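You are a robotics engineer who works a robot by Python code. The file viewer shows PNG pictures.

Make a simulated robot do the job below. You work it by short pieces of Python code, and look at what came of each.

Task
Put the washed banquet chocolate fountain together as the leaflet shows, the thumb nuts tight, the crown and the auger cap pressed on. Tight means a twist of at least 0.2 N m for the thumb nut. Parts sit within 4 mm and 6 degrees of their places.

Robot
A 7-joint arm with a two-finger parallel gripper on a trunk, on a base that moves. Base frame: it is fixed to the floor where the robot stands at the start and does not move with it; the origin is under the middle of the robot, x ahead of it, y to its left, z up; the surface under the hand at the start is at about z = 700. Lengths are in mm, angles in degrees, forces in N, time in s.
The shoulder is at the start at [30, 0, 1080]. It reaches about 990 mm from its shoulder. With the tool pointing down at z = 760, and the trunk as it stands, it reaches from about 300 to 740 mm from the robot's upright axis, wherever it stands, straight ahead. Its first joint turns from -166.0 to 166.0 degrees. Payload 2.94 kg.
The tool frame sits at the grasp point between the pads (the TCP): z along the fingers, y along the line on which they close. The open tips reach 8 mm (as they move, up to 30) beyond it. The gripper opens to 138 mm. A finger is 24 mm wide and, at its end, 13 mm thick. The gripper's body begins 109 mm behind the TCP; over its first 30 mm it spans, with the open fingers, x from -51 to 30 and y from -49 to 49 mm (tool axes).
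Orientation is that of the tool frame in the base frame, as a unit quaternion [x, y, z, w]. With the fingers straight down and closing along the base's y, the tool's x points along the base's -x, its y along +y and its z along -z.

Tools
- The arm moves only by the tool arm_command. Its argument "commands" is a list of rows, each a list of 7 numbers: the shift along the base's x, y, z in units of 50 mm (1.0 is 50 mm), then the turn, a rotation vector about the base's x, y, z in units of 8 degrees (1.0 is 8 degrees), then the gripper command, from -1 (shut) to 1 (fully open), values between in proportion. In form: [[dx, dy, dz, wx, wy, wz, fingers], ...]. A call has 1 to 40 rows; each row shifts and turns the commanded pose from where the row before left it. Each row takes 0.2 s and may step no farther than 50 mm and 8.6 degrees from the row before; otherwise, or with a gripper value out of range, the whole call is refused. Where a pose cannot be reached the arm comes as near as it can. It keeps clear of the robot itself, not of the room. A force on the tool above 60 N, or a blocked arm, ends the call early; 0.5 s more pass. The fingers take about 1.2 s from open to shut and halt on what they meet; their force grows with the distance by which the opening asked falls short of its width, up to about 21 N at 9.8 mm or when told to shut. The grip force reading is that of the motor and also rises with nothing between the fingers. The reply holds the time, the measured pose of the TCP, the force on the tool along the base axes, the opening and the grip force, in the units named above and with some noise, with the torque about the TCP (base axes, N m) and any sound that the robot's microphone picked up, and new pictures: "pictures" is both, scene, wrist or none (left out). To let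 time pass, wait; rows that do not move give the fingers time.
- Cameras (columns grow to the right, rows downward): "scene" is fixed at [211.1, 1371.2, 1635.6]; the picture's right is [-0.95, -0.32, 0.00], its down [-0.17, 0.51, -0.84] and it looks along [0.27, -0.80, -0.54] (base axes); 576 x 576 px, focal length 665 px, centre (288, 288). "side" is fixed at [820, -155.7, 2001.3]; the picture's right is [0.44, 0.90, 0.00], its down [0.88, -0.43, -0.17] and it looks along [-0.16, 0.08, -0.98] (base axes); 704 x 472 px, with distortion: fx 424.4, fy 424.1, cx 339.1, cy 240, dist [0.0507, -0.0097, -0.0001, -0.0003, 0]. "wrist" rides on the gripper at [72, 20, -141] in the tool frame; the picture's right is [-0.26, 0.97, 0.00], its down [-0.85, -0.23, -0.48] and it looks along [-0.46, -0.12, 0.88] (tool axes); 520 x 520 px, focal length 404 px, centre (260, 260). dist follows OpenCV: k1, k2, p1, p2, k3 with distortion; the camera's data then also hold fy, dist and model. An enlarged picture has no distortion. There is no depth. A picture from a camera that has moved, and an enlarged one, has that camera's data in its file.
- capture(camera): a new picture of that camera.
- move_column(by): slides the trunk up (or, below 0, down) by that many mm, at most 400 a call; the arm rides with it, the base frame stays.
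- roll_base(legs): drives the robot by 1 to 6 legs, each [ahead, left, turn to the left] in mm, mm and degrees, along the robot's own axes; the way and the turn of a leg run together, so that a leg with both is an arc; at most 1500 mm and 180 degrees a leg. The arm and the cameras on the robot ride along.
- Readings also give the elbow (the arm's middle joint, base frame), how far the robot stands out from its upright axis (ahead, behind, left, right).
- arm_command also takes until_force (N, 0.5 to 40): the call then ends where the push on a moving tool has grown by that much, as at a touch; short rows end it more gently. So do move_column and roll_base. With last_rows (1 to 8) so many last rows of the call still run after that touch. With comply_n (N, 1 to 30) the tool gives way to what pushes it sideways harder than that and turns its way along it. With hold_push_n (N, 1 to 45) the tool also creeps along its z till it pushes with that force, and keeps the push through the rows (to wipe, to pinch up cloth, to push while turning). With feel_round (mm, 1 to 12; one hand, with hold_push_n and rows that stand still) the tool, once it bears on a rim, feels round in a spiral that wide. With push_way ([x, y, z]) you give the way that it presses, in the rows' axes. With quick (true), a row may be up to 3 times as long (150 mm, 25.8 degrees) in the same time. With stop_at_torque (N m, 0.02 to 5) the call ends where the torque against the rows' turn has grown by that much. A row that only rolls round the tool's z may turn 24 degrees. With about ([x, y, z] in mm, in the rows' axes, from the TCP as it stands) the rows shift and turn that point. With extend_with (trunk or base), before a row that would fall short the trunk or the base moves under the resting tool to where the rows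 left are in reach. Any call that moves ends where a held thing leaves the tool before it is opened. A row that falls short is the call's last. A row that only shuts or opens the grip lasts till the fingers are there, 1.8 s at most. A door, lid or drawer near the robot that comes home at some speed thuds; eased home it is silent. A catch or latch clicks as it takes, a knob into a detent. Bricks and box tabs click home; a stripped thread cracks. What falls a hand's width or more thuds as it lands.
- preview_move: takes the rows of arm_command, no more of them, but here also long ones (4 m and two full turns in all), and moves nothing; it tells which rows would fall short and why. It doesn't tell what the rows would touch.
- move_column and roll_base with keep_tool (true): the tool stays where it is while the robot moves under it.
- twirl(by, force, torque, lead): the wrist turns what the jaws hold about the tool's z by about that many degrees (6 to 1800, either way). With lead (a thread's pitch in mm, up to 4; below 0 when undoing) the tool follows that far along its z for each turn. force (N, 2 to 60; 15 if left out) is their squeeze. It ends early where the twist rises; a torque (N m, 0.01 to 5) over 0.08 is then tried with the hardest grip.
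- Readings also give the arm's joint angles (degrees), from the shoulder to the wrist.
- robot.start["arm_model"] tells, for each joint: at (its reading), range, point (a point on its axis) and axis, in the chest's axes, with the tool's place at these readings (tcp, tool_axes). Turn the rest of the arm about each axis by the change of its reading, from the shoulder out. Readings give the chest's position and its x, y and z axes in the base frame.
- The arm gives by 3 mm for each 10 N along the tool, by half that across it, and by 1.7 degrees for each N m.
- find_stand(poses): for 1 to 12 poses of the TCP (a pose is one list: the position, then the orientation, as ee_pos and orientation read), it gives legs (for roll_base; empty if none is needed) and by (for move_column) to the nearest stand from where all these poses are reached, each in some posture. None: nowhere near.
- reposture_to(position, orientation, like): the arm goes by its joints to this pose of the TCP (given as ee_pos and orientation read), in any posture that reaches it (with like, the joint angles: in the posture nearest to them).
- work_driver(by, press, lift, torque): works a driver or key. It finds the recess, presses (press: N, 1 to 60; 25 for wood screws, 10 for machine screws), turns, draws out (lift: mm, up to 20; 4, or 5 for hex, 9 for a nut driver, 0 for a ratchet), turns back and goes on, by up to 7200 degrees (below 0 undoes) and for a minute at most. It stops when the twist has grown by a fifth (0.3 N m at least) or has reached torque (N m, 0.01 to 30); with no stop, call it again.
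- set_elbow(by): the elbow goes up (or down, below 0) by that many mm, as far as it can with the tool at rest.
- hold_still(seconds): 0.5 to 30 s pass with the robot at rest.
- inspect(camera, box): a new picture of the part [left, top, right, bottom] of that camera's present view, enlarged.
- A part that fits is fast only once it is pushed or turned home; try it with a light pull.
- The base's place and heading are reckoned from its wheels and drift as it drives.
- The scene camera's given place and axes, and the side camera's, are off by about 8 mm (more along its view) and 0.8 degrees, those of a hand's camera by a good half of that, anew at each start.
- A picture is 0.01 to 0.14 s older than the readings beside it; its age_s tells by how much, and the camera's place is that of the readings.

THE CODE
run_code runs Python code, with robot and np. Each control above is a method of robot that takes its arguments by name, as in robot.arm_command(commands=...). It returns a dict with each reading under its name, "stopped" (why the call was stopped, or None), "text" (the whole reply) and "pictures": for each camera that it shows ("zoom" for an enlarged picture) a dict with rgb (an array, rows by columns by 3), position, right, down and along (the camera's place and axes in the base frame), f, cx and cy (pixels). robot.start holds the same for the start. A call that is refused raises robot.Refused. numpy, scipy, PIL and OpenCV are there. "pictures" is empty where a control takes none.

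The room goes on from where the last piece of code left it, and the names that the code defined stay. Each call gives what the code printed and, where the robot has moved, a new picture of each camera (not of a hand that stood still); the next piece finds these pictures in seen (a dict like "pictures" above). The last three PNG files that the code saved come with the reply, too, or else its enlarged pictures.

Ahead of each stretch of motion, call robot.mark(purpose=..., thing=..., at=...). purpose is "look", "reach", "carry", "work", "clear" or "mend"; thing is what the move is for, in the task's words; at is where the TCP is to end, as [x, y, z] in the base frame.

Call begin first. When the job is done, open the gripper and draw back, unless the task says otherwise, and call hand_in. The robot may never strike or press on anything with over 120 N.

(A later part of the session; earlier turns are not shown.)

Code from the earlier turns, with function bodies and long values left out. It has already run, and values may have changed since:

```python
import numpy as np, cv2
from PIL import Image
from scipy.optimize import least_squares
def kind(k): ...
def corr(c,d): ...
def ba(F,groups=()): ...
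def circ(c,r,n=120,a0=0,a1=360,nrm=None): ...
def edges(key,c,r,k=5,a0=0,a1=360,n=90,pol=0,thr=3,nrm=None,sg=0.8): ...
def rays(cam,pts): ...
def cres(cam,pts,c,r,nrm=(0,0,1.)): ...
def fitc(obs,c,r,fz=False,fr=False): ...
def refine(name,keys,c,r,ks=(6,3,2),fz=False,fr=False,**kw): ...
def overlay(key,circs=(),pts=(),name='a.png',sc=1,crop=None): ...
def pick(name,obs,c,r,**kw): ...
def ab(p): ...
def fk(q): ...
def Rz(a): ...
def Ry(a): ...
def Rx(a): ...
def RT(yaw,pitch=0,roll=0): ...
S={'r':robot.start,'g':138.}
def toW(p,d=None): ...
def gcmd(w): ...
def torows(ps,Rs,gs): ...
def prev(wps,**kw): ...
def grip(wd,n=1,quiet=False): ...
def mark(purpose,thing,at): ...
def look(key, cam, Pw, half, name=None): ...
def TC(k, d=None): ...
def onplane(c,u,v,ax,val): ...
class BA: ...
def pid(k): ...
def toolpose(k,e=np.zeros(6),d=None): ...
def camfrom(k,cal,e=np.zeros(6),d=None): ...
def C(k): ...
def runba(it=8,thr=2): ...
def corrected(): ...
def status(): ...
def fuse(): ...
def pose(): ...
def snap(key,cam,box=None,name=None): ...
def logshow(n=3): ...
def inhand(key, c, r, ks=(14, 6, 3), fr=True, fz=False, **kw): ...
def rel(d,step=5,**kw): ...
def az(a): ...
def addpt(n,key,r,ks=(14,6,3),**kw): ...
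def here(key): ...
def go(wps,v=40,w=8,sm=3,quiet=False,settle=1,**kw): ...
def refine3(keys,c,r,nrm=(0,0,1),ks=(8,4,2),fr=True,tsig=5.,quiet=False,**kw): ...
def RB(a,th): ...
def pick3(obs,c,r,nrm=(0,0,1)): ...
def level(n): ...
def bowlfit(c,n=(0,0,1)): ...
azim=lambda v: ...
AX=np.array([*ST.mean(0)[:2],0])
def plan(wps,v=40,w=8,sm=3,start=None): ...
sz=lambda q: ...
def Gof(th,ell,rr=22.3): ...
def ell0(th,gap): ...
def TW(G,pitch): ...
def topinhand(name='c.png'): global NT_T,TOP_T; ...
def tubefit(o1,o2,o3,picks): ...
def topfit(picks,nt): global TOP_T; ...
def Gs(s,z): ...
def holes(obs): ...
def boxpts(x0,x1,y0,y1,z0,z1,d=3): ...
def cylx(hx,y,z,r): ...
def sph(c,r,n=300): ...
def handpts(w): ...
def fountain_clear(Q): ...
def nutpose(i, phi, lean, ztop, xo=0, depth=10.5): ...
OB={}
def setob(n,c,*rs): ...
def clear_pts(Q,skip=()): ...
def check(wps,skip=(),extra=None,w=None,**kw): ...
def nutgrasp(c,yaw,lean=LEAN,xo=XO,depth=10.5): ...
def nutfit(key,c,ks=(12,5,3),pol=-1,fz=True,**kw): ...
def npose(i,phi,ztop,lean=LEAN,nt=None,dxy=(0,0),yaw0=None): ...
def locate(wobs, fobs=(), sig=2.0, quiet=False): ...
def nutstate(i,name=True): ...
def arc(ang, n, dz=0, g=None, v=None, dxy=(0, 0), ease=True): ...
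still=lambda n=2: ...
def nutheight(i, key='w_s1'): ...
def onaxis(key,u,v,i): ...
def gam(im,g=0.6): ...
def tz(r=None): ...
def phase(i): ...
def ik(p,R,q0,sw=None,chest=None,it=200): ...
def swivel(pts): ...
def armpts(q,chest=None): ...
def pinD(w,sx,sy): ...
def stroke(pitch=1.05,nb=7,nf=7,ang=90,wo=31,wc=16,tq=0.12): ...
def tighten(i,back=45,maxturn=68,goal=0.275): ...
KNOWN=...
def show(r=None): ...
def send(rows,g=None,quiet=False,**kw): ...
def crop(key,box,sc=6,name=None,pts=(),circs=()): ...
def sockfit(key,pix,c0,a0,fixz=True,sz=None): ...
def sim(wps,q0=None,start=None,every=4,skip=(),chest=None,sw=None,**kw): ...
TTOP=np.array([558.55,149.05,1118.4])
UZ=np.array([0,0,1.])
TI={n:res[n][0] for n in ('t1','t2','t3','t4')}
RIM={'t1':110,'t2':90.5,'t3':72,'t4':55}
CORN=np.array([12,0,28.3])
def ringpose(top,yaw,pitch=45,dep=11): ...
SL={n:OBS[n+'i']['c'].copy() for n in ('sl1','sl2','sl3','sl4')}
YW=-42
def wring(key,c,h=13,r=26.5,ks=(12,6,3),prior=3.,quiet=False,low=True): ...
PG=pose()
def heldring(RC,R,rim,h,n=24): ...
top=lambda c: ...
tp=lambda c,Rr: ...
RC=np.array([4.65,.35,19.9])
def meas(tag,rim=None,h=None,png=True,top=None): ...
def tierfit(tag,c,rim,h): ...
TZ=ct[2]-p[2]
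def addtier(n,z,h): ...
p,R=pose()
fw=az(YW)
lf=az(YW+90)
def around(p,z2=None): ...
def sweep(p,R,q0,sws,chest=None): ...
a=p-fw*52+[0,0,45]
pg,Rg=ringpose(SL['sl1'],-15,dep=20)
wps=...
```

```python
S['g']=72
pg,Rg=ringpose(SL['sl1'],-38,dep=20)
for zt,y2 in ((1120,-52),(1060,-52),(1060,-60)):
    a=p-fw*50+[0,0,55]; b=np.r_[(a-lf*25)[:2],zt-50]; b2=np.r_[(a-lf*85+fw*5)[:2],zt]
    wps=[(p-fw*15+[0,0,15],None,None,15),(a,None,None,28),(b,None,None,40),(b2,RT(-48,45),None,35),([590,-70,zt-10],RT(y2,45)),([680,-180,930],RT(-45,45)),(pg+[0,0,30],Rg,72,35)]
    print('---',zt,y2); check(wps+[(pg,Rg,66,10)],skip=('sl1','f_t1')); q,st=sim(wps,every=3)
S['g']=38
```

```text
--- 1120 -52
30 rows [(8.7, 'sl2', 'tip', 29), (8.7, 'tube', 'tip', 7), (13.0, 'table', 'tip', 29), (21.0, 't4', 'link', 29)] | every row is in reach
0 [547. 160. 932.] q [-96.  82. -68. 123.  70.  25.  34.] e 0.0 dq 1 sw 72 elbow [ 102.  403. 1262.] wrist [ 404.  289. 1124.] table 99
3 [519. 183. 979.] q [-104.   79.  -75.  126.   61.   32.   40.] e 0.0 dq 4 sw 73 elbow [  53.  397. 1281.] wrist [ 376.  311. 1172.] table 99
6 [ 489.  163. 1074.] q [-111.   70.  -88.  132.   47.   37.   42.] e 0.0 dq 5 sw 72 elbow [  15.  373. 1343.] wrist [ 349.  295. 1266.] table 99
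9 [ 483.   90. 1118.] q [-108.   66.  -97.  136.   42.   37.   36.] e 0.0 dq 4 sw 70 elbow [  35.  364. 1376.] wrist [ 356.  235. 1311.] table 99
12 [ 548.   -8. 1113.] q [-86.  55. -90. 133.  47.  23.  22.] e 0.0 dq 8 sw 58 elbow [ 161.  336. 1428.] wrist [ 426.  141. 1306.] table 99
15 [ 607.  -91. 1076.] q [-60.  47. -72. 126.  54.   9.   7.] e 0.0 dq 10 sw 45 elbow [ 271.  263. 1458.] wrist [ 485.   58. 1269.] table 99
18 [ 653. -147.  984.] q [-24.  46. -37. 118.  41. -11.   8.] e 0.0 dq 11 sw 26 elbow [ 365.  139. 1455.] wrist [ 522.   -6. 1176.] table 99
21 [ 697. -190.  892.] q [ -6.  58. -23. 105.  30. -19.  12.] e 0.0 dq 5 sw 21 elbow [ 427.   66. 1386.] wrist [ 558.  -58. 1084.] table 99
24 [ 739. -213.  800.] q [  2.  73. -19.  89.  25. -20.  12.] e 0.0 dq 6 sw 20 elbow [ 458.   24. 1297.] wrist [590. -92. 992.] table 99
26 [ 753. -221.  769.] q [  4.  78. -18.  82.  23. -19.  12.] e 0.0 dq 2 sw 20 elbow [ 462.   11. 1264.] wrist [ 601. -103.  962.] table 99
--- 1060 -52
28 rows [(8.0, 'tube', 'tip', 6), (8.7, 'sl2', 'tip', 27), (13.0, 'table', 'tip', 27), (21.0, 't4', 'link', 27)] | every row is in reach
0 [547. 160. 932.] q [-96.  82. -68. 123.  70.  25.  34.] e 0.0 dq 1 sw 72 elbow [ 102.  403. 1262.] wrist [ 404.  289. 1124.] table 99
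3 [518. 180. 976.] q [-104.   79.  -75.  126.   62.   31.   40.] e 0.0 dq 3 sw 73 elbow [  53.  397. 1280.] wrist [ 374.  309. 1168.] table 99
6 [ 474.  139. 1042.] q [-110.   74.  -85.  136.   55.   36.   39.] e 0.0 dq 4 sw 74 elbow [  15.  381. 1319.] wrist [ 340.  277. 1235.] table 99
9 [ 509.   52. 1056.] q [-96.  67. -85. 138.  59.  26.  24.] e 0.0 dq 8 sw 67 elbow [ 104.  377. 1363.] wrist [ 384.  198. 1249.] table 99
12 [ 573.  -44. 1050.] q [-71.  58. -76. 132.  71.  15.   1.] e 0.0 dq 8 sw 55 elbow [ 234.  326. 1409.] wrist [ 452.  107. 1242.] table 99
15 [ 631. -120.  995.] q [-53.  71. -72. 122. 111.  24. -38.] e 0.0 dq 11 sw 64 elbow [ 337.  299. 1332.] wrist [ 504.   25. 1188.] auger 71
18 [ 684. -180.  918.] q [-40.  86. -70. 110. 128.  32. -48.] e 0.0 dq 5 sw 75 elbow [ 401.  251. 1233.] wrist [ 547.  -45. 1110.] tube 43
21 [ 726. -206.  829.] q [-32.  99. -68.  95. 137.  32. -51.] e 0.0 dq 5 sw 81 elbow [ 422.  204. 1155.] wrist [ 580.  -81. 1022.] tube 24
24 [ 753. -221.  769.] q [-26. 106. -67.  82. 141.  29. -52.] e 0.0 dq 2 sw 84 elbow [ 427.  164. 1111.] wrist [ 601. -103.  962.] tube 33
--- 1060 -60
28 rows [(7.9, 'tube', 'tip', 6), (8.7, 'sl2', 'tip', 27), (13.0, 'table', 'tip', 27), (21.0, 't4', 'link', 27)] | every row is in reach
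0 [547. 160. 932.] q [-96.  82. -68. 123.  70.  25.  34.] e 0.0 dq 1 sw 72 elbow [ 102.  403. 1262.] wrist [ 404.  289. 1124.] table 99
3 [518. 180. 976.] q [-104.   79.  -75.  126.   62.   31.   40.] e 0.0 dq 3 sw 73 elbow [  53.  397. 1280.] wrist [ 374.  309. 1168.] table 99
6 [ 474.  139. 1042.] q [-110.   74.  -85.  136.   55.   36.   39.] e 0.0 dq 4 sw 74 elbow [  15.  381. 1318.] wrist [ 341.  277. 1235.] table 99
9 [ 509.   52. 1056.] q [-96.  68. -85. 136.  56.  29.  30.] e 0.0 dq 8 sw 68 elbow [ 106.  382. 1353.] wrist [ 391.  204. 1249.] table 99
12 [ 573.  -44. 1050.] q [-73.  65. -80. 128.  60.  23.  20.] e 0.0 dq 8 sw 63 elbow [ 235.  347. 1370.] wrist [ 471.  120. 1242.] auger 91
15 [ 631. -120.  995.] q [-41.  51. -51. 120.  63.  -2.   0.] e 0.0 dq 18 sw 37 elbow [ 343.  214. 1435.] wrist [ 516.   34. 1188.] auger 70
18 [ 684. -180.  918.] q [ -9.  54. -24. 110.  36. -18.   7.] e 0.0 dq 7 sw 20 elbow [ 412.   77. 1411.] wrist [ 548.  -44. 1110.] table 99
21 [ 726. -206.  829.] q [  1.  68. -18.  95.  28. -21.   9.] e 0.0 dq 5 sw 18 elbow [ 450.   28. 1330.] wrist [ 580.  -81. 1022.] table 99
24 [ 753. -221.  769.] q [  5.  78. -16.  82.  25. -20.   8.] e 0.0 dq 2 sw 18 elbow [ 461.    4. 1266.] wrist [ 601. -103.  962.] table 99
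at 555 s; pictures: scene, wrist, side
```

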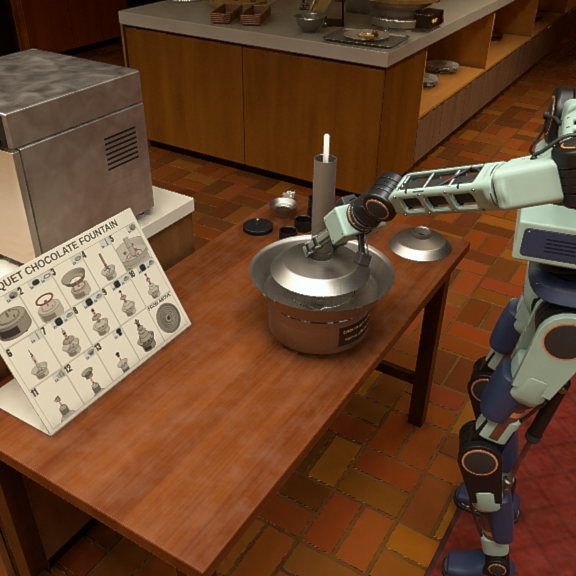

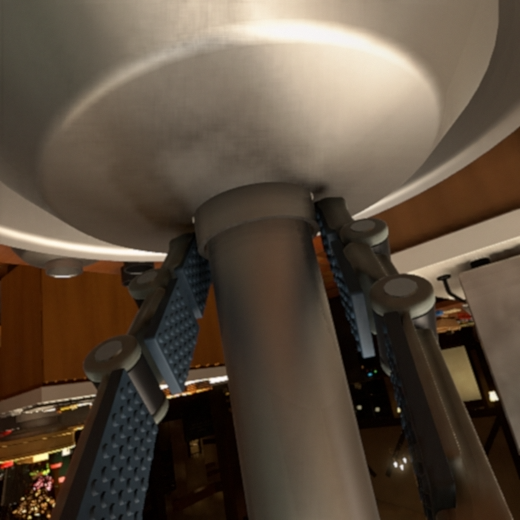

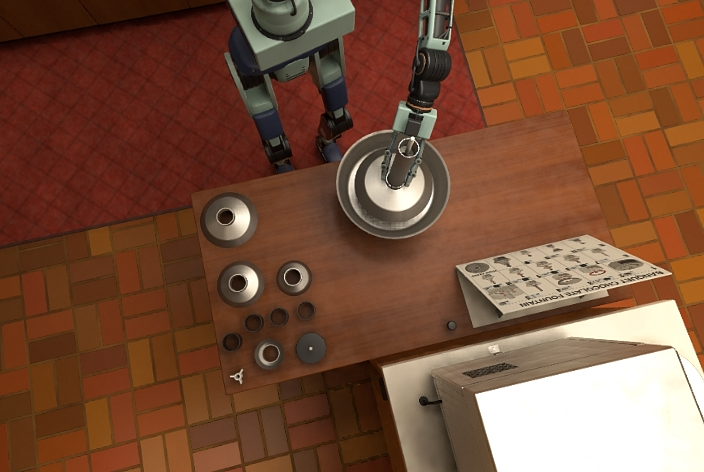

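```python
def leave(p,zt=1135):
    a=p-fw*58+[0,0,55]; b=np.r_[(a-lf*25-fw*3)[:2],max(zt-45,a[2]+20)]; b2=np.r_[(a-lf*88+fw*3)[:2],max(zt,a[2]+30)]
    return [(p-fw*15+[0,0,15],None,None,15),(a,None,None,28),(b,None,None,40),(b2,RT(-48,45),None,35),([590,-70,zt-15],RT(-55,45))]
pg,Rg=ringpose(SL['sl1'],YW,dep=20)
w1=leave(p)+[([660,-160,975],RT(-48,45))]; w2=[(pg+[0,0,32],Rg,68,35)]
S['g']=72; check(w1+w2,skip=('f_t1',)); q,st=sim(w1+w2,every=3); S['g']=38
def gosplit(w1,w2,test,**kw):
    # one smooth path, sent in two calls; the second part only if the test holds
    rows,g=plan(w1+w2,**kw); n=len(plan(w1,**dict(kw,sm=1))[0])+1
    r=send(rows[:n],quiet=True); S['g']=69*(rows[n-1][6]+1); print('mid q',r['joint angles'],'elbow',r['elbow'])
    if r['stopped'] or not test(r): show(); return None
    return send(rows[n:]+[[0]*6+[rows[-1][6]]],g)
elbup=lambda r:r['joint angles'][5]<0 and r['elbow'][2]>1380
rel([0,0,-1],quiet=True); mark('clear','biggest tier',w1[1][0]); grip(72,quiet=True)
mark('reach','sleeve',pg); r=gosplit(w1,w2,elbup)
if r: look('w_sl1','wrist',SL['sl1']-[0,0,10],55); overlay('w_sl1',[(SL['sl1'],26.5),(SL['sl1']-[0,0,31],26.5)],[],'a.png')
```

```text
28 rows [(12.2, 'tube', 'tip', 1), (16.0, 'sl1', 'tip', 27), (26.6, 'sl2', 'tip', 27), (36.0, 'auger', 'tip', 8)] | every row is in reach
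0 [547. 160. 932.] q [-96.  82. -68. 123.  70.  25.  34.] e 0.0 dq 1 sw 72 elbow [ 102.  403. 1262.] wrist [ 404.  289. 1124.] table 99
3 [516. 187. 976.] q [-104.   79.  -75.  126.   60.   32.   42.] e 0.0 dq 4 sw 73 elbow [  50.  397. 1281.] wrist [ 373.  315. 1168.] table 99
6 [ 487.  178. 1074.] q [-112.   69.  -87.  130.   43.   37.   46.] e 0.0 dq 5 sw 70 elbow [  10.  369. 1351.] wrist [ 346.  308. 1266.] table 99
9 [ 468.  113. 1130.] q [-113.   65.  -99.  136.   36.   40.   43.] e 0.0 dq 2 sw 69 elbow [   7.  354. 1382.] wrist [ 340.  256. 1322.] table 99
12 [ 529.   17. 1127.] q [-93.  56. -93. 133.  37.  27.  33.] e 0.0 dq 8 sw 59 elbow [ 124.  341. 1428.] wrist [ 410.  168. 1319.] table 99
15 [ 593.  -73. 1104.] q [-68.  51. -81. 126.  44.  18.  20.] e 0.0 dq 8 sw 51 elbow [ 242.  294. 1445.] wrist [ 480.   82. 1296.] table 99
18 [ 640. -134. 1016.] q [-37.  46. -50. 120.  42.  -3.  13.] e 0.0 dq 11 sw 34 elbow [ 339.  188. 1457.] wrist [ 516.   13. 1209.] auger 97
21 [ 683. -175.  924.] q [-15.  55. -31. 109.  33. -14.  16.] e 0.0 dq 5 sw 26 elbow [ 411.  110. 1404.] wrist [ 551.  -36. 1116.] table 99
24 [ 725. -202.  832.] q [ -6.  70. -25.  94.  29. -17.  17.] e 0.0 dq 6 sw 26 elbow [ 452.   67. 1320.] wrist [ 587.  -69. 1025.] tube 97
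27 [ 753. -221.  771.] q [ -2.  80. -24.  81.  29. -15.  17.] e 0.0 dq 2 sw 27 elbow [ 465.   43. 1254.] wrist [610. -92. 964.] tube 94
mid q [-36.2, 65.2, -57.6, 113.8, -47.8, -15.2, 111.8] elbow [386.7, 218.3, 1358.6]
t 562.8 tcp [ 668.31 -164.48  955.47] z [0.475, -0.522, -0.708] yaw -47.5 F [-0.6, -0.1, -0.8]  T [0.0, -0.01, 0.0] w 68.0 gf 0.0 q [-36.2, 65.2, -57.6, 113.8, -47.8, -15.2, 111.8]
at 563 s; pictures: scene, wrist, side
```

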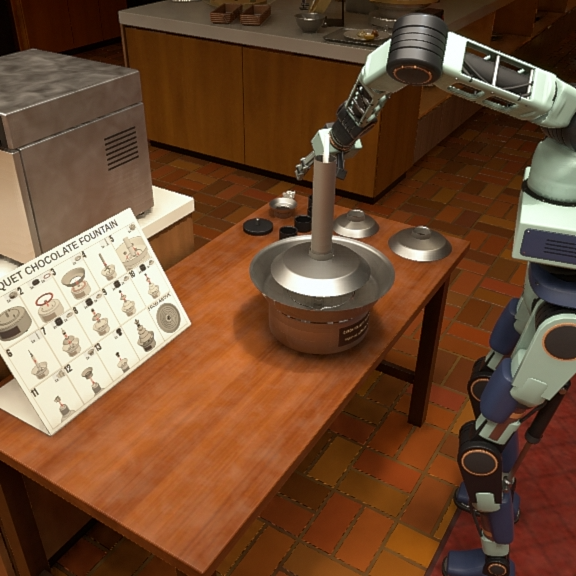

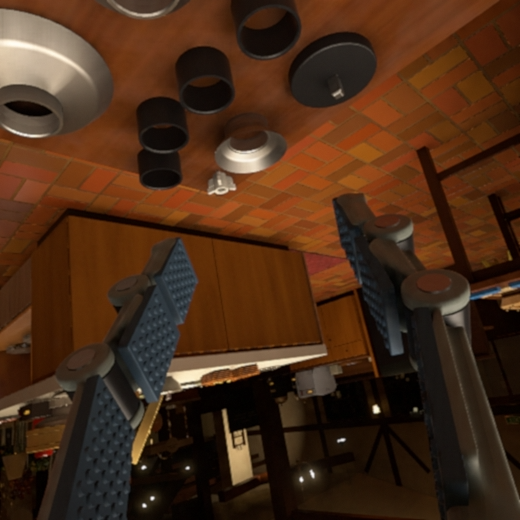

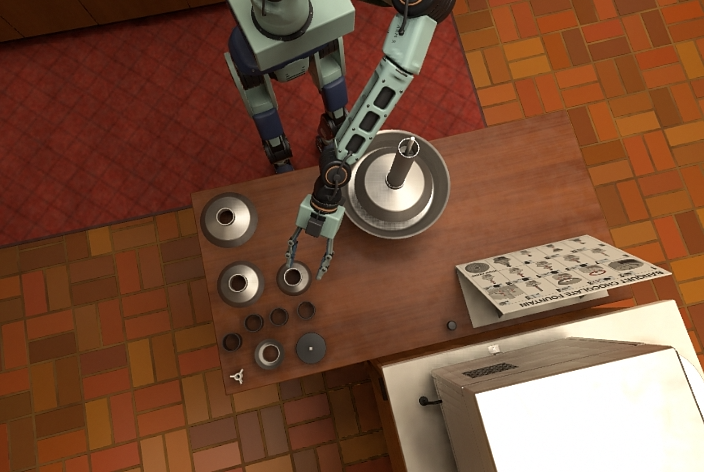

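```python
p,R=pose(); print(swivel(fk(np.radians(S['r']['joint angles']))[2]))
for yw in (-42,-60,-25):
    pg,Rg=ringpose(SL['sl1'],yw,dep=20); print('yaw',yw)
    w2=[(pg+[0,0,32],Rg,68,35),(pg,Rg,66,10)]; check(w2,skip=('sl1',)); q,st=sim(w2,every=2)
q1=sweep(p,R,S['r']['joint angles'],range(50,-11,-10))
```

```text
51.012018407560376
yaw -42
12 rows [(10.0, 'sl2', 'tip', 11), (13.0, 'table', 'tip', 11), (19.5, 't4', 'link', 11), (42.5, 'bowl', 'cam', 4)] | every row is in reach
0 [ 673. -167.  946.] q [-36.  67. -57. 113. -47. -16. 112.] e 0.0 dq 2 sw 52 elbow [ 398.  219. 1346.] wrist [ 543.  -26. 1139.] auger 67
2 [ 694. -182.  899.] q [-32.  76. -56. 106. -42. -19. 112.] e 0.0 dq 5 sw 57 elbow [ 420.  208. 1293.] wrist [ 561.  -44. 1092.] auger 47
4 [ 720. -199.  843.] q [-27.  85. -55.  96. -39. -20. 112.] e 0.0 dq 5 sw 61 elbow [ 438.  185. 1235.] wrist [ 583.  -65. 1035.] tube 29
6 [ 744. -215.  789.] q [-23.  93. -54.  85. -36. -19. 113.] e 0.0 dq 5 sw 64 elbow [ 447.  156. 1186.] wrist [603. -85. 982.] tube 24
8 [ 753. -221.  758.] q [-20.  97. -54.  79. -35. -17. 113.] e 0.0 dq 2 sw 65 elbow [ 448.  140. 1158.] wrist [610. -92. 950.] tube 26
10 [ 753. -221.  743.] q [-20.  99. -54.  77. -34. -17. 113.] e 0.0 dq 1 sw 66 elbow [ 446.  137. 1145.] wrist [610. -92. 935.] tube 28
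11 [ 753. -221.  739.] q [-20. 100. -54.  77. -33. -17. 113.] e 0.0 dq 0 sw 66 elbow [ 445.  136. 1142.] wrist [610. -92. 932.] tube 29
yaw -60
12 rows [(13.0, 'table', 'tip', 11), (13.2, 't4', 'tip', 11), (20.2, 'sl2', 'tip', 11), (33.1, 'stand', 'tip', 11)] | every row is in reach
0 [ 673. -167.  946.] q [-35.  67. -57. 112. -47. -14. 113.] e 0.0 dq 2 sw 51 elbow [ 398.  216. 1349.] wrist [ 545.  -24. 1139.] auger 66
2 [ 695. -181.  899.] q [-30.  72. -52. 103. -46. -10. 116.] e 0.0 dq 5 sw 51 elbow [ 422.  196. 1313.] wrist [ 575.  -31. 1092.] auger 44
4 [ 722. -197.  843.] q [-22.  78. -45.  91. -45.  -1. 118.] e 0.0 dq 7 sw 47 elbow [ 445.  158. 1273.] wrist [ 612.  -40. 1035.] auger 34
6 [ 747. -213.  789.] q [-14.  84. -37.  76. -44.   8. 116.] e 0.0 dq 7 sw 41 elbow [ 460.  113. 1233.] wrist [647. -48. 982.] tube 35
8 [ 756. -218.  758.] q [-11.  89. -35.  68. -43.  12. 116.] e 0.0 dq 3 sw 39 elbow [ 463.   92. 1204.] wrist [660. -52. 950.] tube 38
10 [ 756. -218.  743.] q [-10.  91. -35.  66. -43.  13. 116.] e 0.0 dq 1 sw 40 elbow [ 463.   89. 1189.] wrist [660. -52. 935.] tube 37
11 [ 756. -218.  739.] q [-10.  91. -35.  66. -43.  13. 116.] e 0.0 dq 0 sw 40 elbow [ 462.   89. 1186.] wrist [660. -52. 932.] tube 37
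yaw -25
12 rows [(8.5, 'sl2', 'tip', 11), (13.0, 'table', 'tip', 11), (27.8, 't4', 'link', 11), (55.0, 'stand', 'tip', 11)] | every row is in reach
0 [ 673. -167.  946.] q [-36.  68. -58. 113. -46. -17. 111.] e 0.0 dq 3 sw 53 elbow [ 398.  220. 1343.] wrist [ 540.  -28. 1139.] auger 68
2 [ 694. -183.  899.] q [-33.  78. -59. 108. -39. -27. 107.] e 0.0 dq 6 sw 61 elbow [ 421.  212. 1279.] wrist [ 548.  -57. 1092.] auger 53
4 [ 719. -201.  843.] q [-27.  89. -60. 100. -33. -34. 102.] e 0.0 dq 5 sw 68 elbow [ 439.  184. 1213.] wrist [ 560.  -94. 1035.] tube 39
6 [ 743. -217.  789.] q [-21.  97. -60.  89. -28. -38.  98.] e 0.0 dq 5 sw 73 elbow [ 446.  147. 1161.] wrist [ 572. -129.  982.] tube 34
8 [ 752. -224.  758.] q [-19. 102. -60.  83. -26. -38.  96.] e 0.0 dq 2 sw 74 elbow [ 446.  127. 1134.] wrist [ 577. -142.  950.] tube 33
10 [ 752. -224.  743.] q [-18. 103. -60.  81. -24. -37.  96.] e 0.0 dq 1 sw 75 elbow [ 444.  123. 1123.] wrist [ 577. -142.  935.] tube 35
11 [ 752. -224.  739.] q [-18. 104. -60.  81. -24. -37.  95.] e 0.0 dq 0 sw 75 elbow [ 443.  122. 1121.] wrist [ 577. -142.  932.] tube 36
50 [-36.  65. -57. 114. -46. -14. 109.] e 0.0 elbow [ 392.  216. 1361.]
40 [-30.  58. -48. 114. -17. -10.  74.] e 0.0 elbow [ 393.  181. 1395.]
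30 [-23.  52. -39. 114.  26. -11.  25.] e 0.0 elbow [ 391.  141. 1422.]
20 [-14.  48. -27. 114.  50. -16.  -4.] e 0.0 elbow [ 388.   97. 1442.]
10 [ -3.  45. -14. 114.  58. -23. -19.] e 0.0 elbow [ 383.   50. 1455.]
0 [  9.  44.  -0. 114.  62. -30. -28.] e 0.0 elbow [ 377.    3. 1459.]
-10 [ 20.  45.  14. 114.  62. -38. -36.] e 0.0 elbow [ 368.  -45. 1455.]
at 563 s; pictures: scene, wrist, side
```

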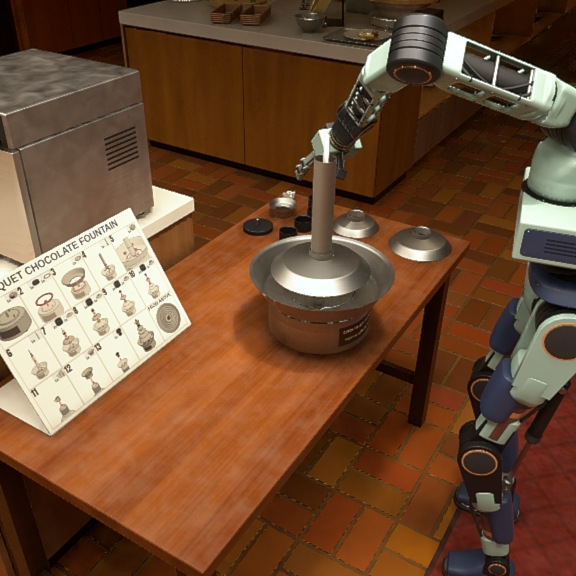

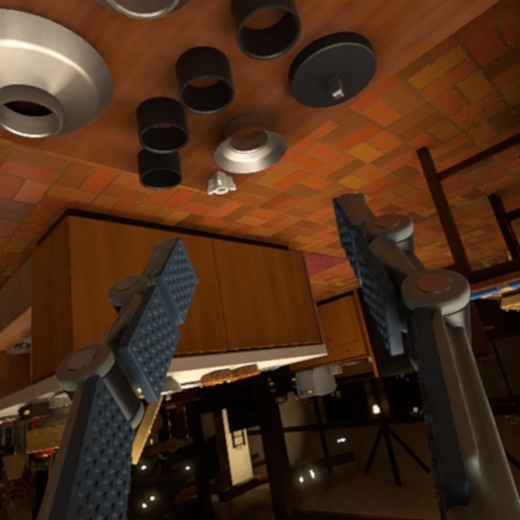

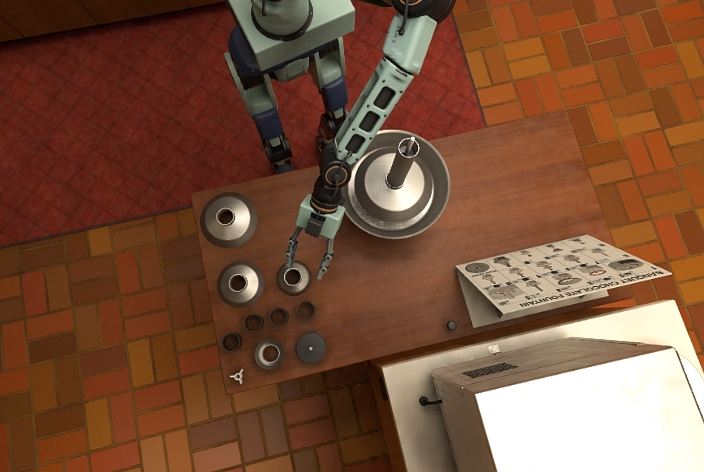

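```python
q0=sweep(p,R,S['r']['joint angles'],[40,30,20,10])
YP=-15; pg,Rg=ringpose(SL['sl1'],YP,dep=20); q,st=sim([(pg+[0,0,32],Rg,68,35),(pg,Rg,66,10)],q0=q0,every=4)
RCs=CORN+Rg.T@np.array([0,0,20.])
for YF in (52,):
    Rf=RT(YF,45); t=lambda c,Rr:np.array(c)-Rr@RCs
    w=[(pg+[0,0,50],Rg,None,20),(t([680,-80,1100],RT(20,45)),RT(20,45)),(t([590,70,1225],Rf),Rf),(t([558.5,149,1215],Rf),Rf,None,20),(t([558.5,149,1157],Rf),Rf,None,20)]
    print('carry'); q,st=sim(w,q0=q,start=st,every=3)
    print('down'); q,st=sim([(t([558.5,149,940],Rf),Rf)],q0=q,start=st,every=2)
    pe=st[0]; f2=az(YF); l2=az(YF+90); a=pe-f2*58+[0,0,45]
    pg2,Rg2=ringpose(TI['t2'],-35)
    w=[(a,None),(a-l2*70+[0,0,0],RT(42,45)),([480,-180,930],RT(5,45)),(pg2+[0,0,25],Rg2)]
    print('back'); q,st=sim(w,q0=q,start=st,every=2)
```

```text
40 [-30.  58. -48. 114. -17. -10.  74.] e 0.0 elbow [ 393.  181. 1395.]
30 [-23.  52. -39. 114.  26. -11.  25.] e 0.0 elbow [ 391.  141. 1422.]
20 [-14.  48. -27. 114.  50. -16.  -4.] e 0.0 elbow [ 388.   97. 1442.]
10 [ -3.  45. -14. 114.  58. -23. -19.] e 0.0 elbow [ 383.   50. 1455.]
0 [ 673. -168.  946.] q [ -0.  46. -12. 113.  53. -24. -17.] e 0.0 dq 5 sw 9 elbow [ 388.   39. 1449.] wrist [ 539.  -29. 1139.] table 99
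4 [ 719. -202.  843.] q [ 22.  62.   3. 101.  14. -29.  -9.] e 0.0 dq 9 sw -2 elbow [ 417.  -78. 1360.] wrist [ 549. -113. 1035.] table 99
8 [ 751. -225.  758.] q [ 33.  78.  10.  83. -10. -24. -10.] e 0.0 dq 2 sw -11 elbow [ 409. -147. 1264.] wrist [ 565. -176.  950.] table 99
11 [ 751. -225.  739.] q [ 33.  81.  10.  80. -10. -24. -10.] e 0.0 dq 0 sw -12 elbow [ 411. -148. 1247.] wrist [ 565. -176.  932.] table 99
carry
0 [ 751. -225.  746.] q [ 33.  80.  10.  81. -10. -24. -10.] e 0.0 dq 1 sw -12 elbow [ 410. -148. 1253.] wrist [ 565. -176.  938.] table 99
3 [ 745. -215.  809.] q [ 35.  70.  12.  91. -12. -23. -10.] e 0.0 dq 4 sw -12 elbow [ 397. -150. 1314.] wrist [ 557. -174. 1002.] table 99
6 [ 719. -171.  913.] q [ 43.  55.  21. 105. -24. -18. -10.] e 0.0 dq 5 sw -18 elbow [ 341. -162. 1404.] wrist [ 527. -166. 1105.] table 99
9 [ 692. -123. 1019.] q [ 61.  45.  43. 114. -35.  -4. -11.] e 0.0 dq 9 sw -29 elbow [ 256. -182. 1462.] wrist [ 503. -158. 1212.] table 99
12 [ 660.  -69. 1118.] q [ 81.  45.  72. 117. -35.  15. -20.] e 0.0 dq 9 sw -44 elbow [ 177. -211. 1469.] wrist [ 483. -145. 1310.] table 99
15 [ 612.   12. 1191.] q [ 89.  48.  92. 118. -27.  32. -34.] e 0.0 dq 6 sw -54 elbow [ 143. -224. 1463.] wrist [ 467. -115. 1384.] table 99
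18 [ 574.   83. 1231.] q [ 89.  49. 102. 119. -23.  39. -36.] e 0.0 dq 2 sw -57 elbow [ 142. -220. 1467.] wrist [ 456.  -68. 1423.] table 99
21 [ 554.  133. 1218.] q [ 89.  44. 104. 126. -23.  31. -31.] e 0.0 dq 3 sw -51 elbow [ 144. -199. 1488.] wrist [ 436.  -19. 1411.] table 99
24 [ 551.  140. 1172.] q [ 85.  44.  96. 130. -25.  24. -31.] e 0.0 dq 2 sw -48 elbow [ 161. -198. 1486.] wrist [ 433.  -12. 1364.] table 99
25 [ 551.  140. 1165.] q [ 84.  44.  95. 131. -25.  23. -31.] e 0.0 dq 1 sw -48 elbow [ 163. -198. 1485.] wrist [ 433.  -12. 1358.] table 99
down
0 [ 551.  140. 1153.] q [ 83.  44.  93. 131. -26.  21. -32.] e 0.0 dq 2 sw -48 elbow [ 169. -199. 1484.] wrist [ 433.  -12. 1346.] table 99
2 [ 551.  140. 1093.] q [ 76.  45.  80. 134. -31.  11. -33.] e 0.0 dq 8 sw -45 elbow [ 202. -198. 1474.] wrist [ 433.  -12. 1285.] table 99
4 [ 551.  140. 1021.] q [ 65.  48.  64. 135. -34.  -0. -36.] e 0.0 dq 8 sw -42 elbow [ 252. -193. 1454.] wrist [ 433.  -12. 1213.] table 99
6 [551. 140. 961.] q [ 56.  53.  51. 134. -36.  -9. -40.] e 0.0 dq 5 sw -39 elbow [ 295. -189. 1423.] wrist [ 433.  -12. 1153.] table 99
7 [551. 140. 948.] q [ 54.  54.  49. 134. -36. -10. -41.] e 0.0 dq 2 sw -39 elbow [ 304. -189. 1416.] wrist [ 433.  -12. 1141.] table 99
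back
0 [545. 132. 956.] q [ 58.  54.  51. 135. -37.  -9. -41.] e 0.0 dq 3 sw -40 elbow [ 290. -197. 1420.] wrist [ 427.  -20. 1149.] table 99
2 [534.  92. 986.] q [ 71.  53.  59. 137. -38.  -2. -41.] e 0.0 dq 7 sw -43 elbow [ 230. -226. 1428.] wrist [ 409.  -55. 1179.] table 99
4 [556.  38. 988.] q [ 74.  51.  57. 135. -36.  -4. -39.] e 0.0 dq 3 sw -41 elbow [ 213. -229. 1435.] wrist [ 410.  -86. 1181.] table 99
6 [539. -29. 971.] q [ 80.  50.  52. 138. -35. -10. -39.] e 0.0 dq 3 sw -38 elbow [ 183. -235. 1439.] wrist [ 371. -123. 1164.] table 99
8 [512. -99. 952.] q [ 86.  50.  46. 139. -35. -16. -40.] e 0.0 dq 3 sw -35 elbow [ 150. -246. 1434.] wrist [ 329. -158. 1145.] table 99
10 [ 484. -166.  930.] q [ 91.  52.  41. 139. -34. -21. -40.] e 0.0 dq 3 sw -33 elbow [ 124. -257. 1423.] wrist [ 293. -188. 1122.] table 99
12 [ 454. -222.  888.] q [ 91.  58.  33. 137. -29. -31. -42.] e 0.0 dq 6 sw -30 elbow [ 120. -275. 1392.] wrist [ 263. -199. 1080.] table 99
14 [ 422. -272.  838.] q [ 91.  66.  27. 134. -23. -42. -43.] e 0.0 dq 5 sw -30 elbow [ 116. -296. 1345.] wrist [ 242. -203. 1030.] table 99
16 [ 396. -313.  796.] q [ 92.  73.  24. 129. -18. -48. -41.] e 0.0 dq 3 sw -31 elbow [ 110. -309. 1302.] wrist [ 234. -209.  988.] table 99
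17 [ 390. -321.  787.] q [ 92.  74.  24. 128. -17. -49. -41.] e 0.0 dq 1 sw -31 elbow [ 109. -310. 1293.] wrist [ 233. -211.  980.] table 99
at 563 s; pictures: none, as the robot has not moved
```

```python
mark('reach','sleeve',pg)
S['r']=robot.set_elbow(by=95); print([l for l in S['r']['text'].split('\n') if l.split(':')[0] not in KNOWN]); show(); print(S['r']['elbow'])
if S['r']['elbow'][2]>1425:
    w2=[(pg+[0,0,32],Rg,68,35)]; q,st=sim(w2,every=3); r=go(w2)
    look('w_sl1','wrist',SL['sl1']-[0,0,10],55); overlay('w_sl1',[(SL['sl1'],26.5),(SL['sl1']-[0,0,31],26.5)],[],'a.png')
```

```text
[]
t 565.2 tcp [ 668.58 -164.94  956.1 ] z [0.476, -0.522, -0.708] yaw -47.5 F [-0.8, 0.1, 0.5]  T [-0.01, 0.01, -0.03] w 68.0 gf 0.1 q [-12.1, 47.4, -25.3, 113.6, 51.1, -16.9, -6.5]
[386.6, 90.2, 1445.6]
0 [ 672. -168.  947.] q [ -9.  48. -22. 113.  47. -19.  -5.] e 0.0 dq 4 sw 17 elbow [ 393.   76. 1442.] wrist [ 539.  -29. 1140.] table 99
3 [ 704. -191.  877.] q [ 10.  57.  -8. 106.  20. -27.   1.] e 0.0 dq 9 sw 7 elbow [ 421.  -15. 1391.] wrist [ 544.  -84. 1069.] table 99
6 [ 739. -217.  798.] q [ 24.  71.   1.  91.  -5. -27.   1.] e 0.0 dq 8 sw -1 elbow [ 426.  -99. 1312.] wrist [ 558. -152.  990.] table 99
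8 [ 751. -225.  771.] q [ 29.  76.   4.  84. -14. -25.   1.] e 0.0 dq 3 sw -5 elbow [ 420. -126. 1280.] wrist [ 565. -176.  964.] table 99
t 567.5 tcp [ 752.27 -225.57  770.43] z [0.684, -0.182, -0.706] yaw -14.9 F [-0.4, 0.8, -0.5]  T [-0.01, 0.01, -0.03] w 68.0 gf 0.0 q [28.7, 75.9, 4.2, 83.9, -14.7, -24.5, 1.4]
at 567 s; pictures: scene, wrist, side, a.png
```

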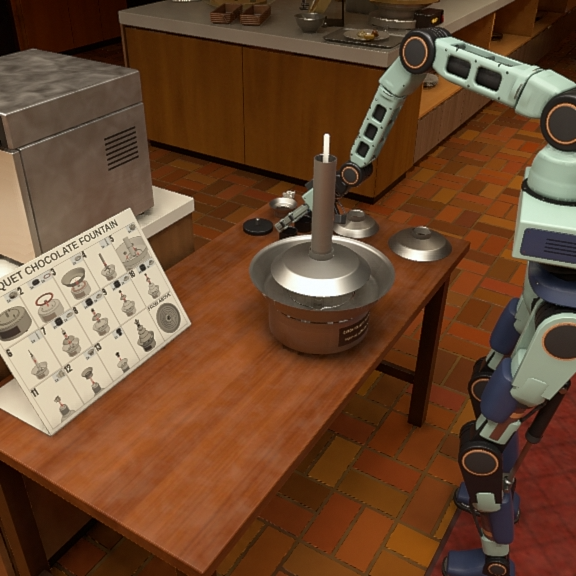

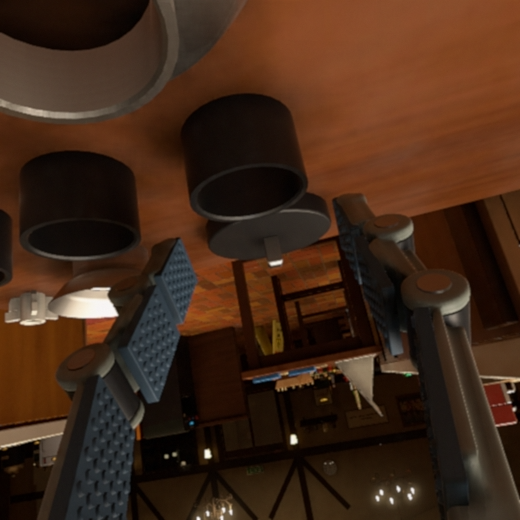

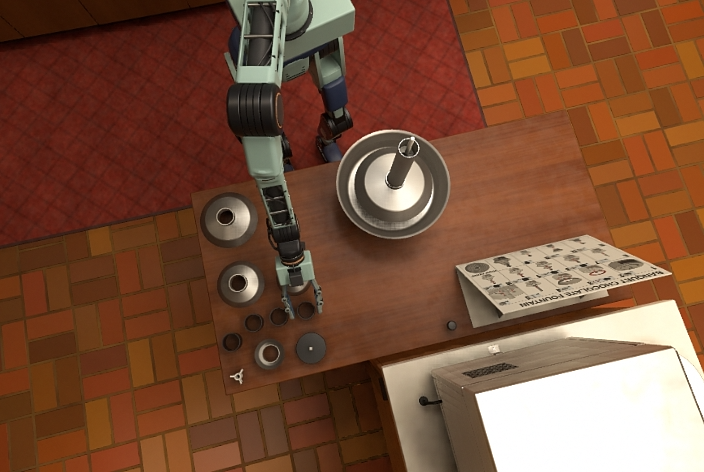

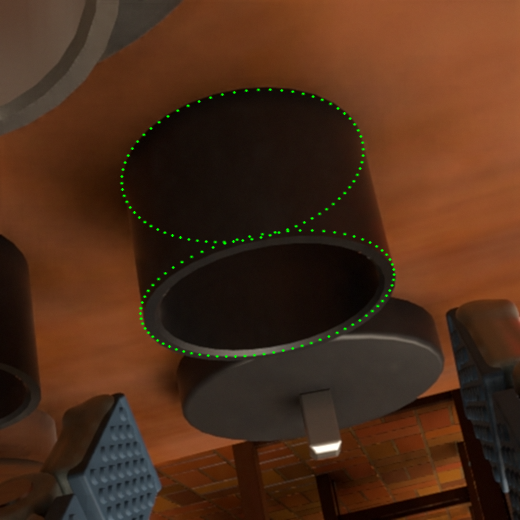

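```python
def fitH(key,c,h):
    cam=C(key); a=azim(np.array(c)-cam['position']); x=np.r_[c,h]; c0=np.array(c,float)
    for k in (6,3,2):
        E=[edges(key,x[:3],26.5,k=k,a0=a-85,a1=a+85,n=60),edges(key,x[:3]-[0,0,x[3]],26.5,k=k,a0=a+100,a1=a+260,n=60)]
        s=least_squares(lambda x:np.r_[cres(cam,E[0],x[:3],26.5,UZ),cres(cam,E[1],x[:3]-[0,0,x[3]],26.5,UZ),(x[:3]-c0)/3],x,loss='cauchy',f_scale=.7); x=s.x
    print(x,'med %.2f'%np.median(abs(s.fun))); return x
x=fitH('w_sl1',SL['sl1'],31)
def take(name,top,h,dep,key):
    global PG,RC
    cw=wring(key,top,h=h,ks=(10,5,3)); p,R=pose(); pg2=cw-[0,0,dep]-R@CORN
    check([(pg2,None,63,6)],skip=(name,),sm=1)
    r=go([(pg2,None,63,7)],sm=1,until_force=4,quiet=True)
    if r['stopped']: show(); return None
    grip(38); PG=pose(); look('w_hold','wrist',cw-[0,0,h/3],55); c2=wring('w_hold',cw,h=h,ks=(8,4,3)); RC=PG[1].T@(c2-PG[0]); print('top in tool',RC)
    overlay('w_hold',[(c2,26.5),(c2-[0,0,h],26.5)],[],'a.png'); OB.pop(name,None); return r
r=take('sl1',SL['sl1'],x[3],20,'w_sl1')
```

```text
[ 763.5  -228.71  730.42   32.2 ] med 0.17
ring [ 763.46 -228.7   730.45] shift [ 1.51 -0.32 -0.55] med 0.18 [42, 57]
6 rows [(11.5, 'sl2', 'link', 5), (12.3, 'table', 'tip', 5), (33.2, 't4', 'link', 5), (55.0, 'stand', 'tip', 5)] | every row is in reach
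t 569.9 tcp [ 752.23 -225.45  738.4 ] z [0.685, -0.181, -0.706] yaw -14.9 F [0.3, 0.5, 0.0] [0.06, -0.25, -0.09] T [-0.03, -0.01, 0.0] w 52.7 gf 20.7 q [28.6, 80.8, 4.2, 79.5, -14.9, -25.1, 1.4]
ring [ 765.93 -229.56  728.81] shift [ 2.47 -0.87 -1.65] med 0.37 [46, 54]
top in tool [-3.3  -0.47 16.9 ]
at 570 s; pictures: scene, wrist, side, a.png
```

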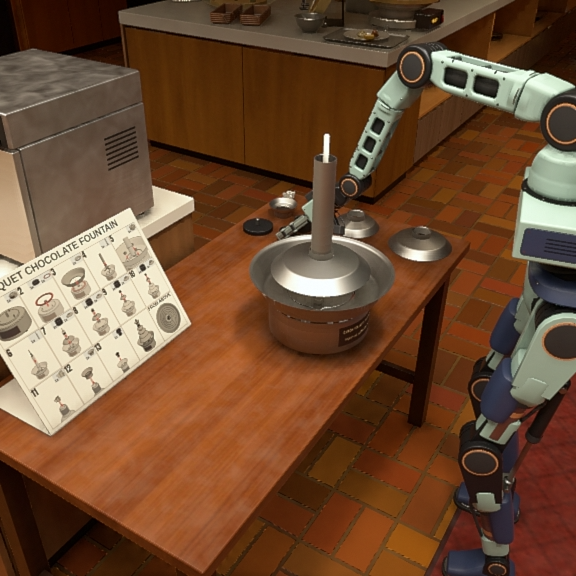

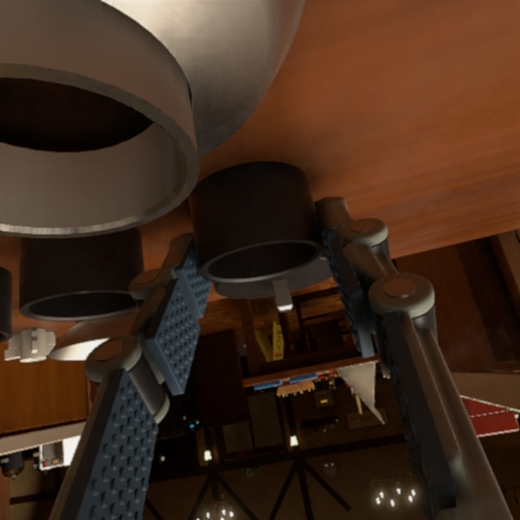

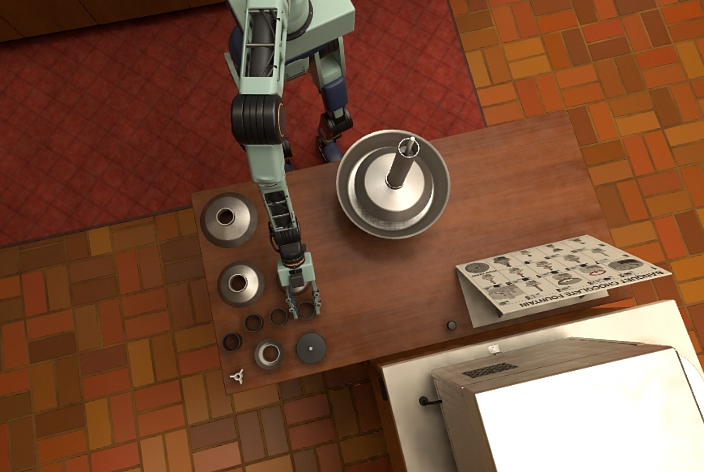

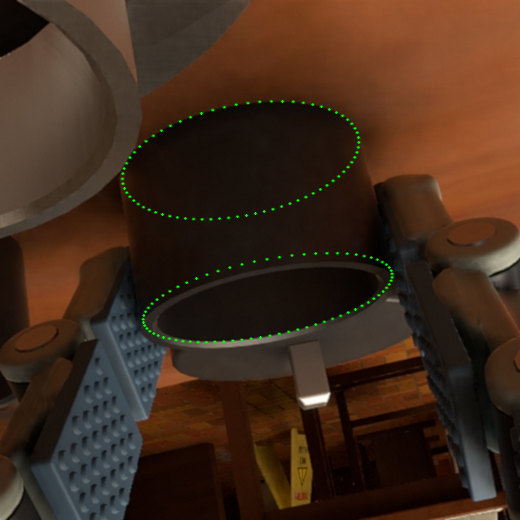

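```python
YF=52; Rf=RT(YF,45); RC=CORN+Rg.T@np.array([0,0,20.]); HS=32.
def carryplan(h,rim,hov,mid,v=38,off=(0,0,0),lift=50):
    p,R=pose(); zt=1167+h+20; t=lambda c,Rr:np.array(c)-Rr@RC; y0=azim(R[:,2]); Rm=RT((y0+YF)/2,45); o=np.array(off)
    return [(p+[0,0,lift*.4],None,None,10),(p+[0,0,lift],None,None,20),(t(mid,Rm),Rm,None,v),(t([590,max(149-rim-45,20) if rim>60 else 60,zt+4],Rf),Rf,None,v),(t([559,146,zt],Rf),Rf,None,min(v,28)),(t(TTOP*[1,1,0]+[0,0,zt-18]+o,Rf),Rf,None,14),(t(TTOP+[0,0,hov]+o,Rf),Rf,None,16)]
HR=heldring(RC,Rg,26.5,HS); wps=carryplan(HS,26.5,HS+8,[680,-80,1090])
check(wps,extra=HR,w=53,sm=3); q,st=sim(wps,every=4)
mark('carry','sleeve',np.r_[TTOP[:2],940.5]-Rf@RC); r=go(wps,settle=2)
c=meas('3'); Image.fromarray(np.hstack([overlay('si_n3',[(c,26.5),(TTOP,22.5)],[],None,2,(232,116,472,356)),overlay('sc_n3',[(c,26.5),(c-[0,0,HS],26.5)],[],None,2,(168,188,408,428))])).save('c.png')
```

```text
28 rows [(1.1, 'table', 'held', 0), (9.0, 'tube', 'held', 27), (13.4, 'auger', 'held', 24), (16.3, 'sl2', 'link', 0)] | every row is in reach
0 [ 752. -225.  742.] q [ 28.  80.   4.  80. -15. -25.   1.] e 0.0 dq 1 sw -5 elbow [ 423. -127. 1251.] wrist [ 566. -176.  934.] table 99
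4 [ 747. -216.  805.] q [ 30.  71.   5.  90. -17. -24.   1.] e 0.0 dq 4 sw -6 elbow [ 411. -128. 1313.] wrist [ 559. -174.  997.] table 99
8 [ 713. -159.  934.] q [ 40.  51.  17. 108. -34. -19.   2.] e 0.0 dq 5 sw -13 elbow [ 341. -142. 1427.] wrist [ 521. -162. 1126.] table 99
12 [ 678.  -99. 1065.] q [ 71.  44.  56. 116. -51.   4.   1.] e 0.0 dq 13 sw -35 elbow [ 218. -195. 1473.] wrist [ 492. -149. 1257.] table 99
16 [ 623.  -12. 1169.] q [ 88.  53.  90. 118. -39.  30. -23.] e 0.0 dq 6 sw -57 elbow [ 147. -242. 1443.] wrist [ 468. -126. 1362.] table 99
20 [ 570.   87. 1230.] q [ 88.  53. 104. 120. -32.  40. -28.] e 0.0 dq 2 sw -62 elbow [ 147. -239. 1447.] wrist [ 452.  -65. 1422.] table 99
24 [ 551.  140. 1198.] q [ 86.  48. 102. 128. -33.  29. -22.] e 0.0 dq 2 sw -54 elbow [ 158. -216. 1472.] wrist [ 433.  -12. 1390.] table 99
27 [ 551.  140. 1167.] q [ 83.  48.  97. 131. -36.  24. -22.] e 0.0 dq 1 sw -52 elbow [ 169. -215. 1470.] wrist [ 433.  -12. 1359.] table 99
t 576.2 tcp [ 552.25  139.77 1168.67] z [0.437, 0.554, -0.708] yaw 51.9 F [-1.3, 0.4, -0.5] [0.27, -0.13, -0.2] T [0.0, -0.01, -0.04] w 52.7 gf 21.0 q [83.1, 52.4, 99.1, 130.5, -45.0, 28.1, -14.0]
at 576 s; pictures: scene, wrist, side, c.png
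```

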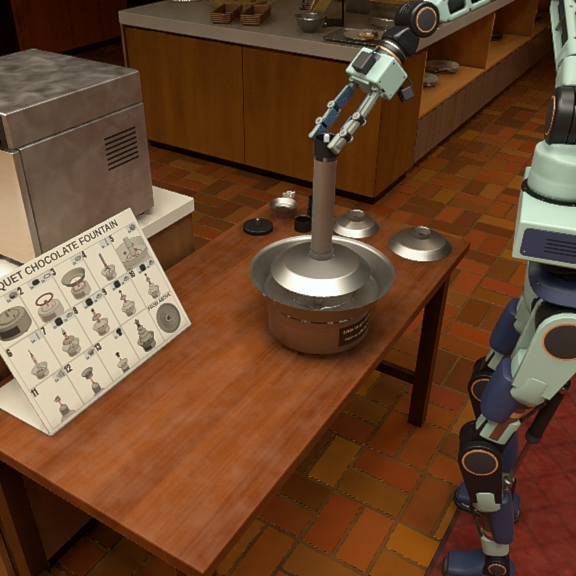

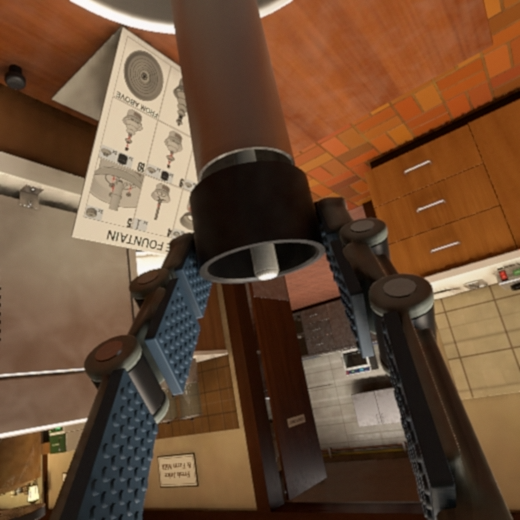

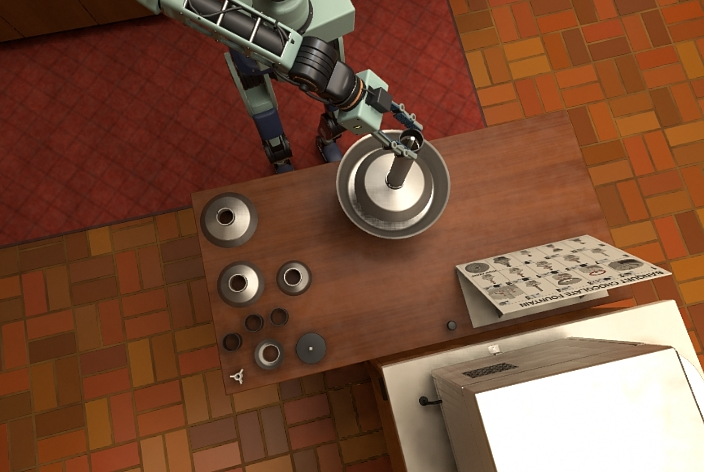

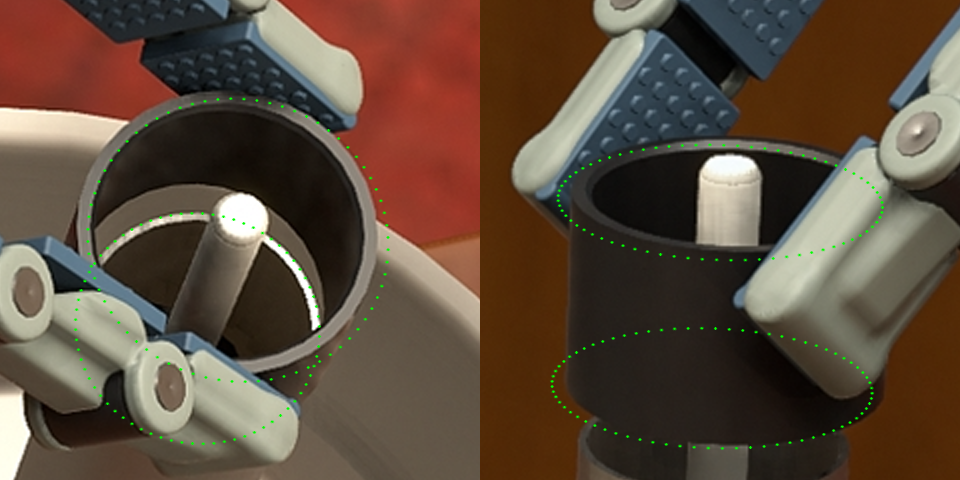

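```python
def slvfit(tag,c,ks=(8,4,2,2),show_=True,h=32.):
    sc,si='sc_n'+tag,'si_n'+tag; b=azim(C(sc)['position']-c); x=np.r_[c,0,0]
    nn=lambda x:np.r_[x[3:5],1]/np.linalg.norm(np.r_[x[3:5],1])
    spec=[(si,0,24.15,dict(a0=0,a1=250,pol=1)),(si,0,26.5,dict(a0=0,a1=250)),(sc,0,24.15,dict(a0=b-170,a1=b+10,pol=1,thr=1)),(sc,0,26.5,dict(a0=b+130,a1=b+200,pol=1,thr=1)),(sc,h,26.5,dict(a0=b-80,a1=b+50,thr=1))]
    for i,k in enumerate(ks):
        E=[(key,edges(key,x[:3]-nn(x)*d,r,k=k if (r<25 or d) else min(k,2),nrm=nn(x),n=60,**kw),d,r) for key,d,r,kw in spec if i>0 or r<25 or d]
        s=least_squares(lambda x:np.concatenate([cres(C(key),e,x[:3]-nn(x)*d,r,nn(x)) for key,e,d,r in E if len(e)]+[np.degrees(x[3:5])/3]),x,loss='cauchy',f_scale=.5,x_scale=[1,1,1,.01,.01]); x=s.x
    n=nn(x); c=x[:3]; print('top',c,'tilt',np.degrees(x[3:5]),'bottom - tube top',c-n*h-TTOP,'med %.2f'%np.median(abs(s.fun)),[len(e[1]) for e in E])
    if show_: Image.fromarray(np.hstack([overlay(si,[(c,26.5,n),(c,24.15,n),(c-n*(h-1),23,n)],[],None,2,(232,116,472,356)),overlay(sc,[(c,26.5,n),(c,24.15,n),(c-n*h,26.5,n)],[],None,2,(168,188,408,428))])).save('c.png')
    return c,n
ct,n=slvfit('3',c+[-1.5,-1.5,0.5])
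```

```text
top [ 557.41  147.64 1160.41] tilt [ 0.7  -0.31] bottom - tube top [-1.54 -1.23 10.01] med 0.14 [60, 57, 23, 0, 47]
at 576 s; pictures: c.png
```

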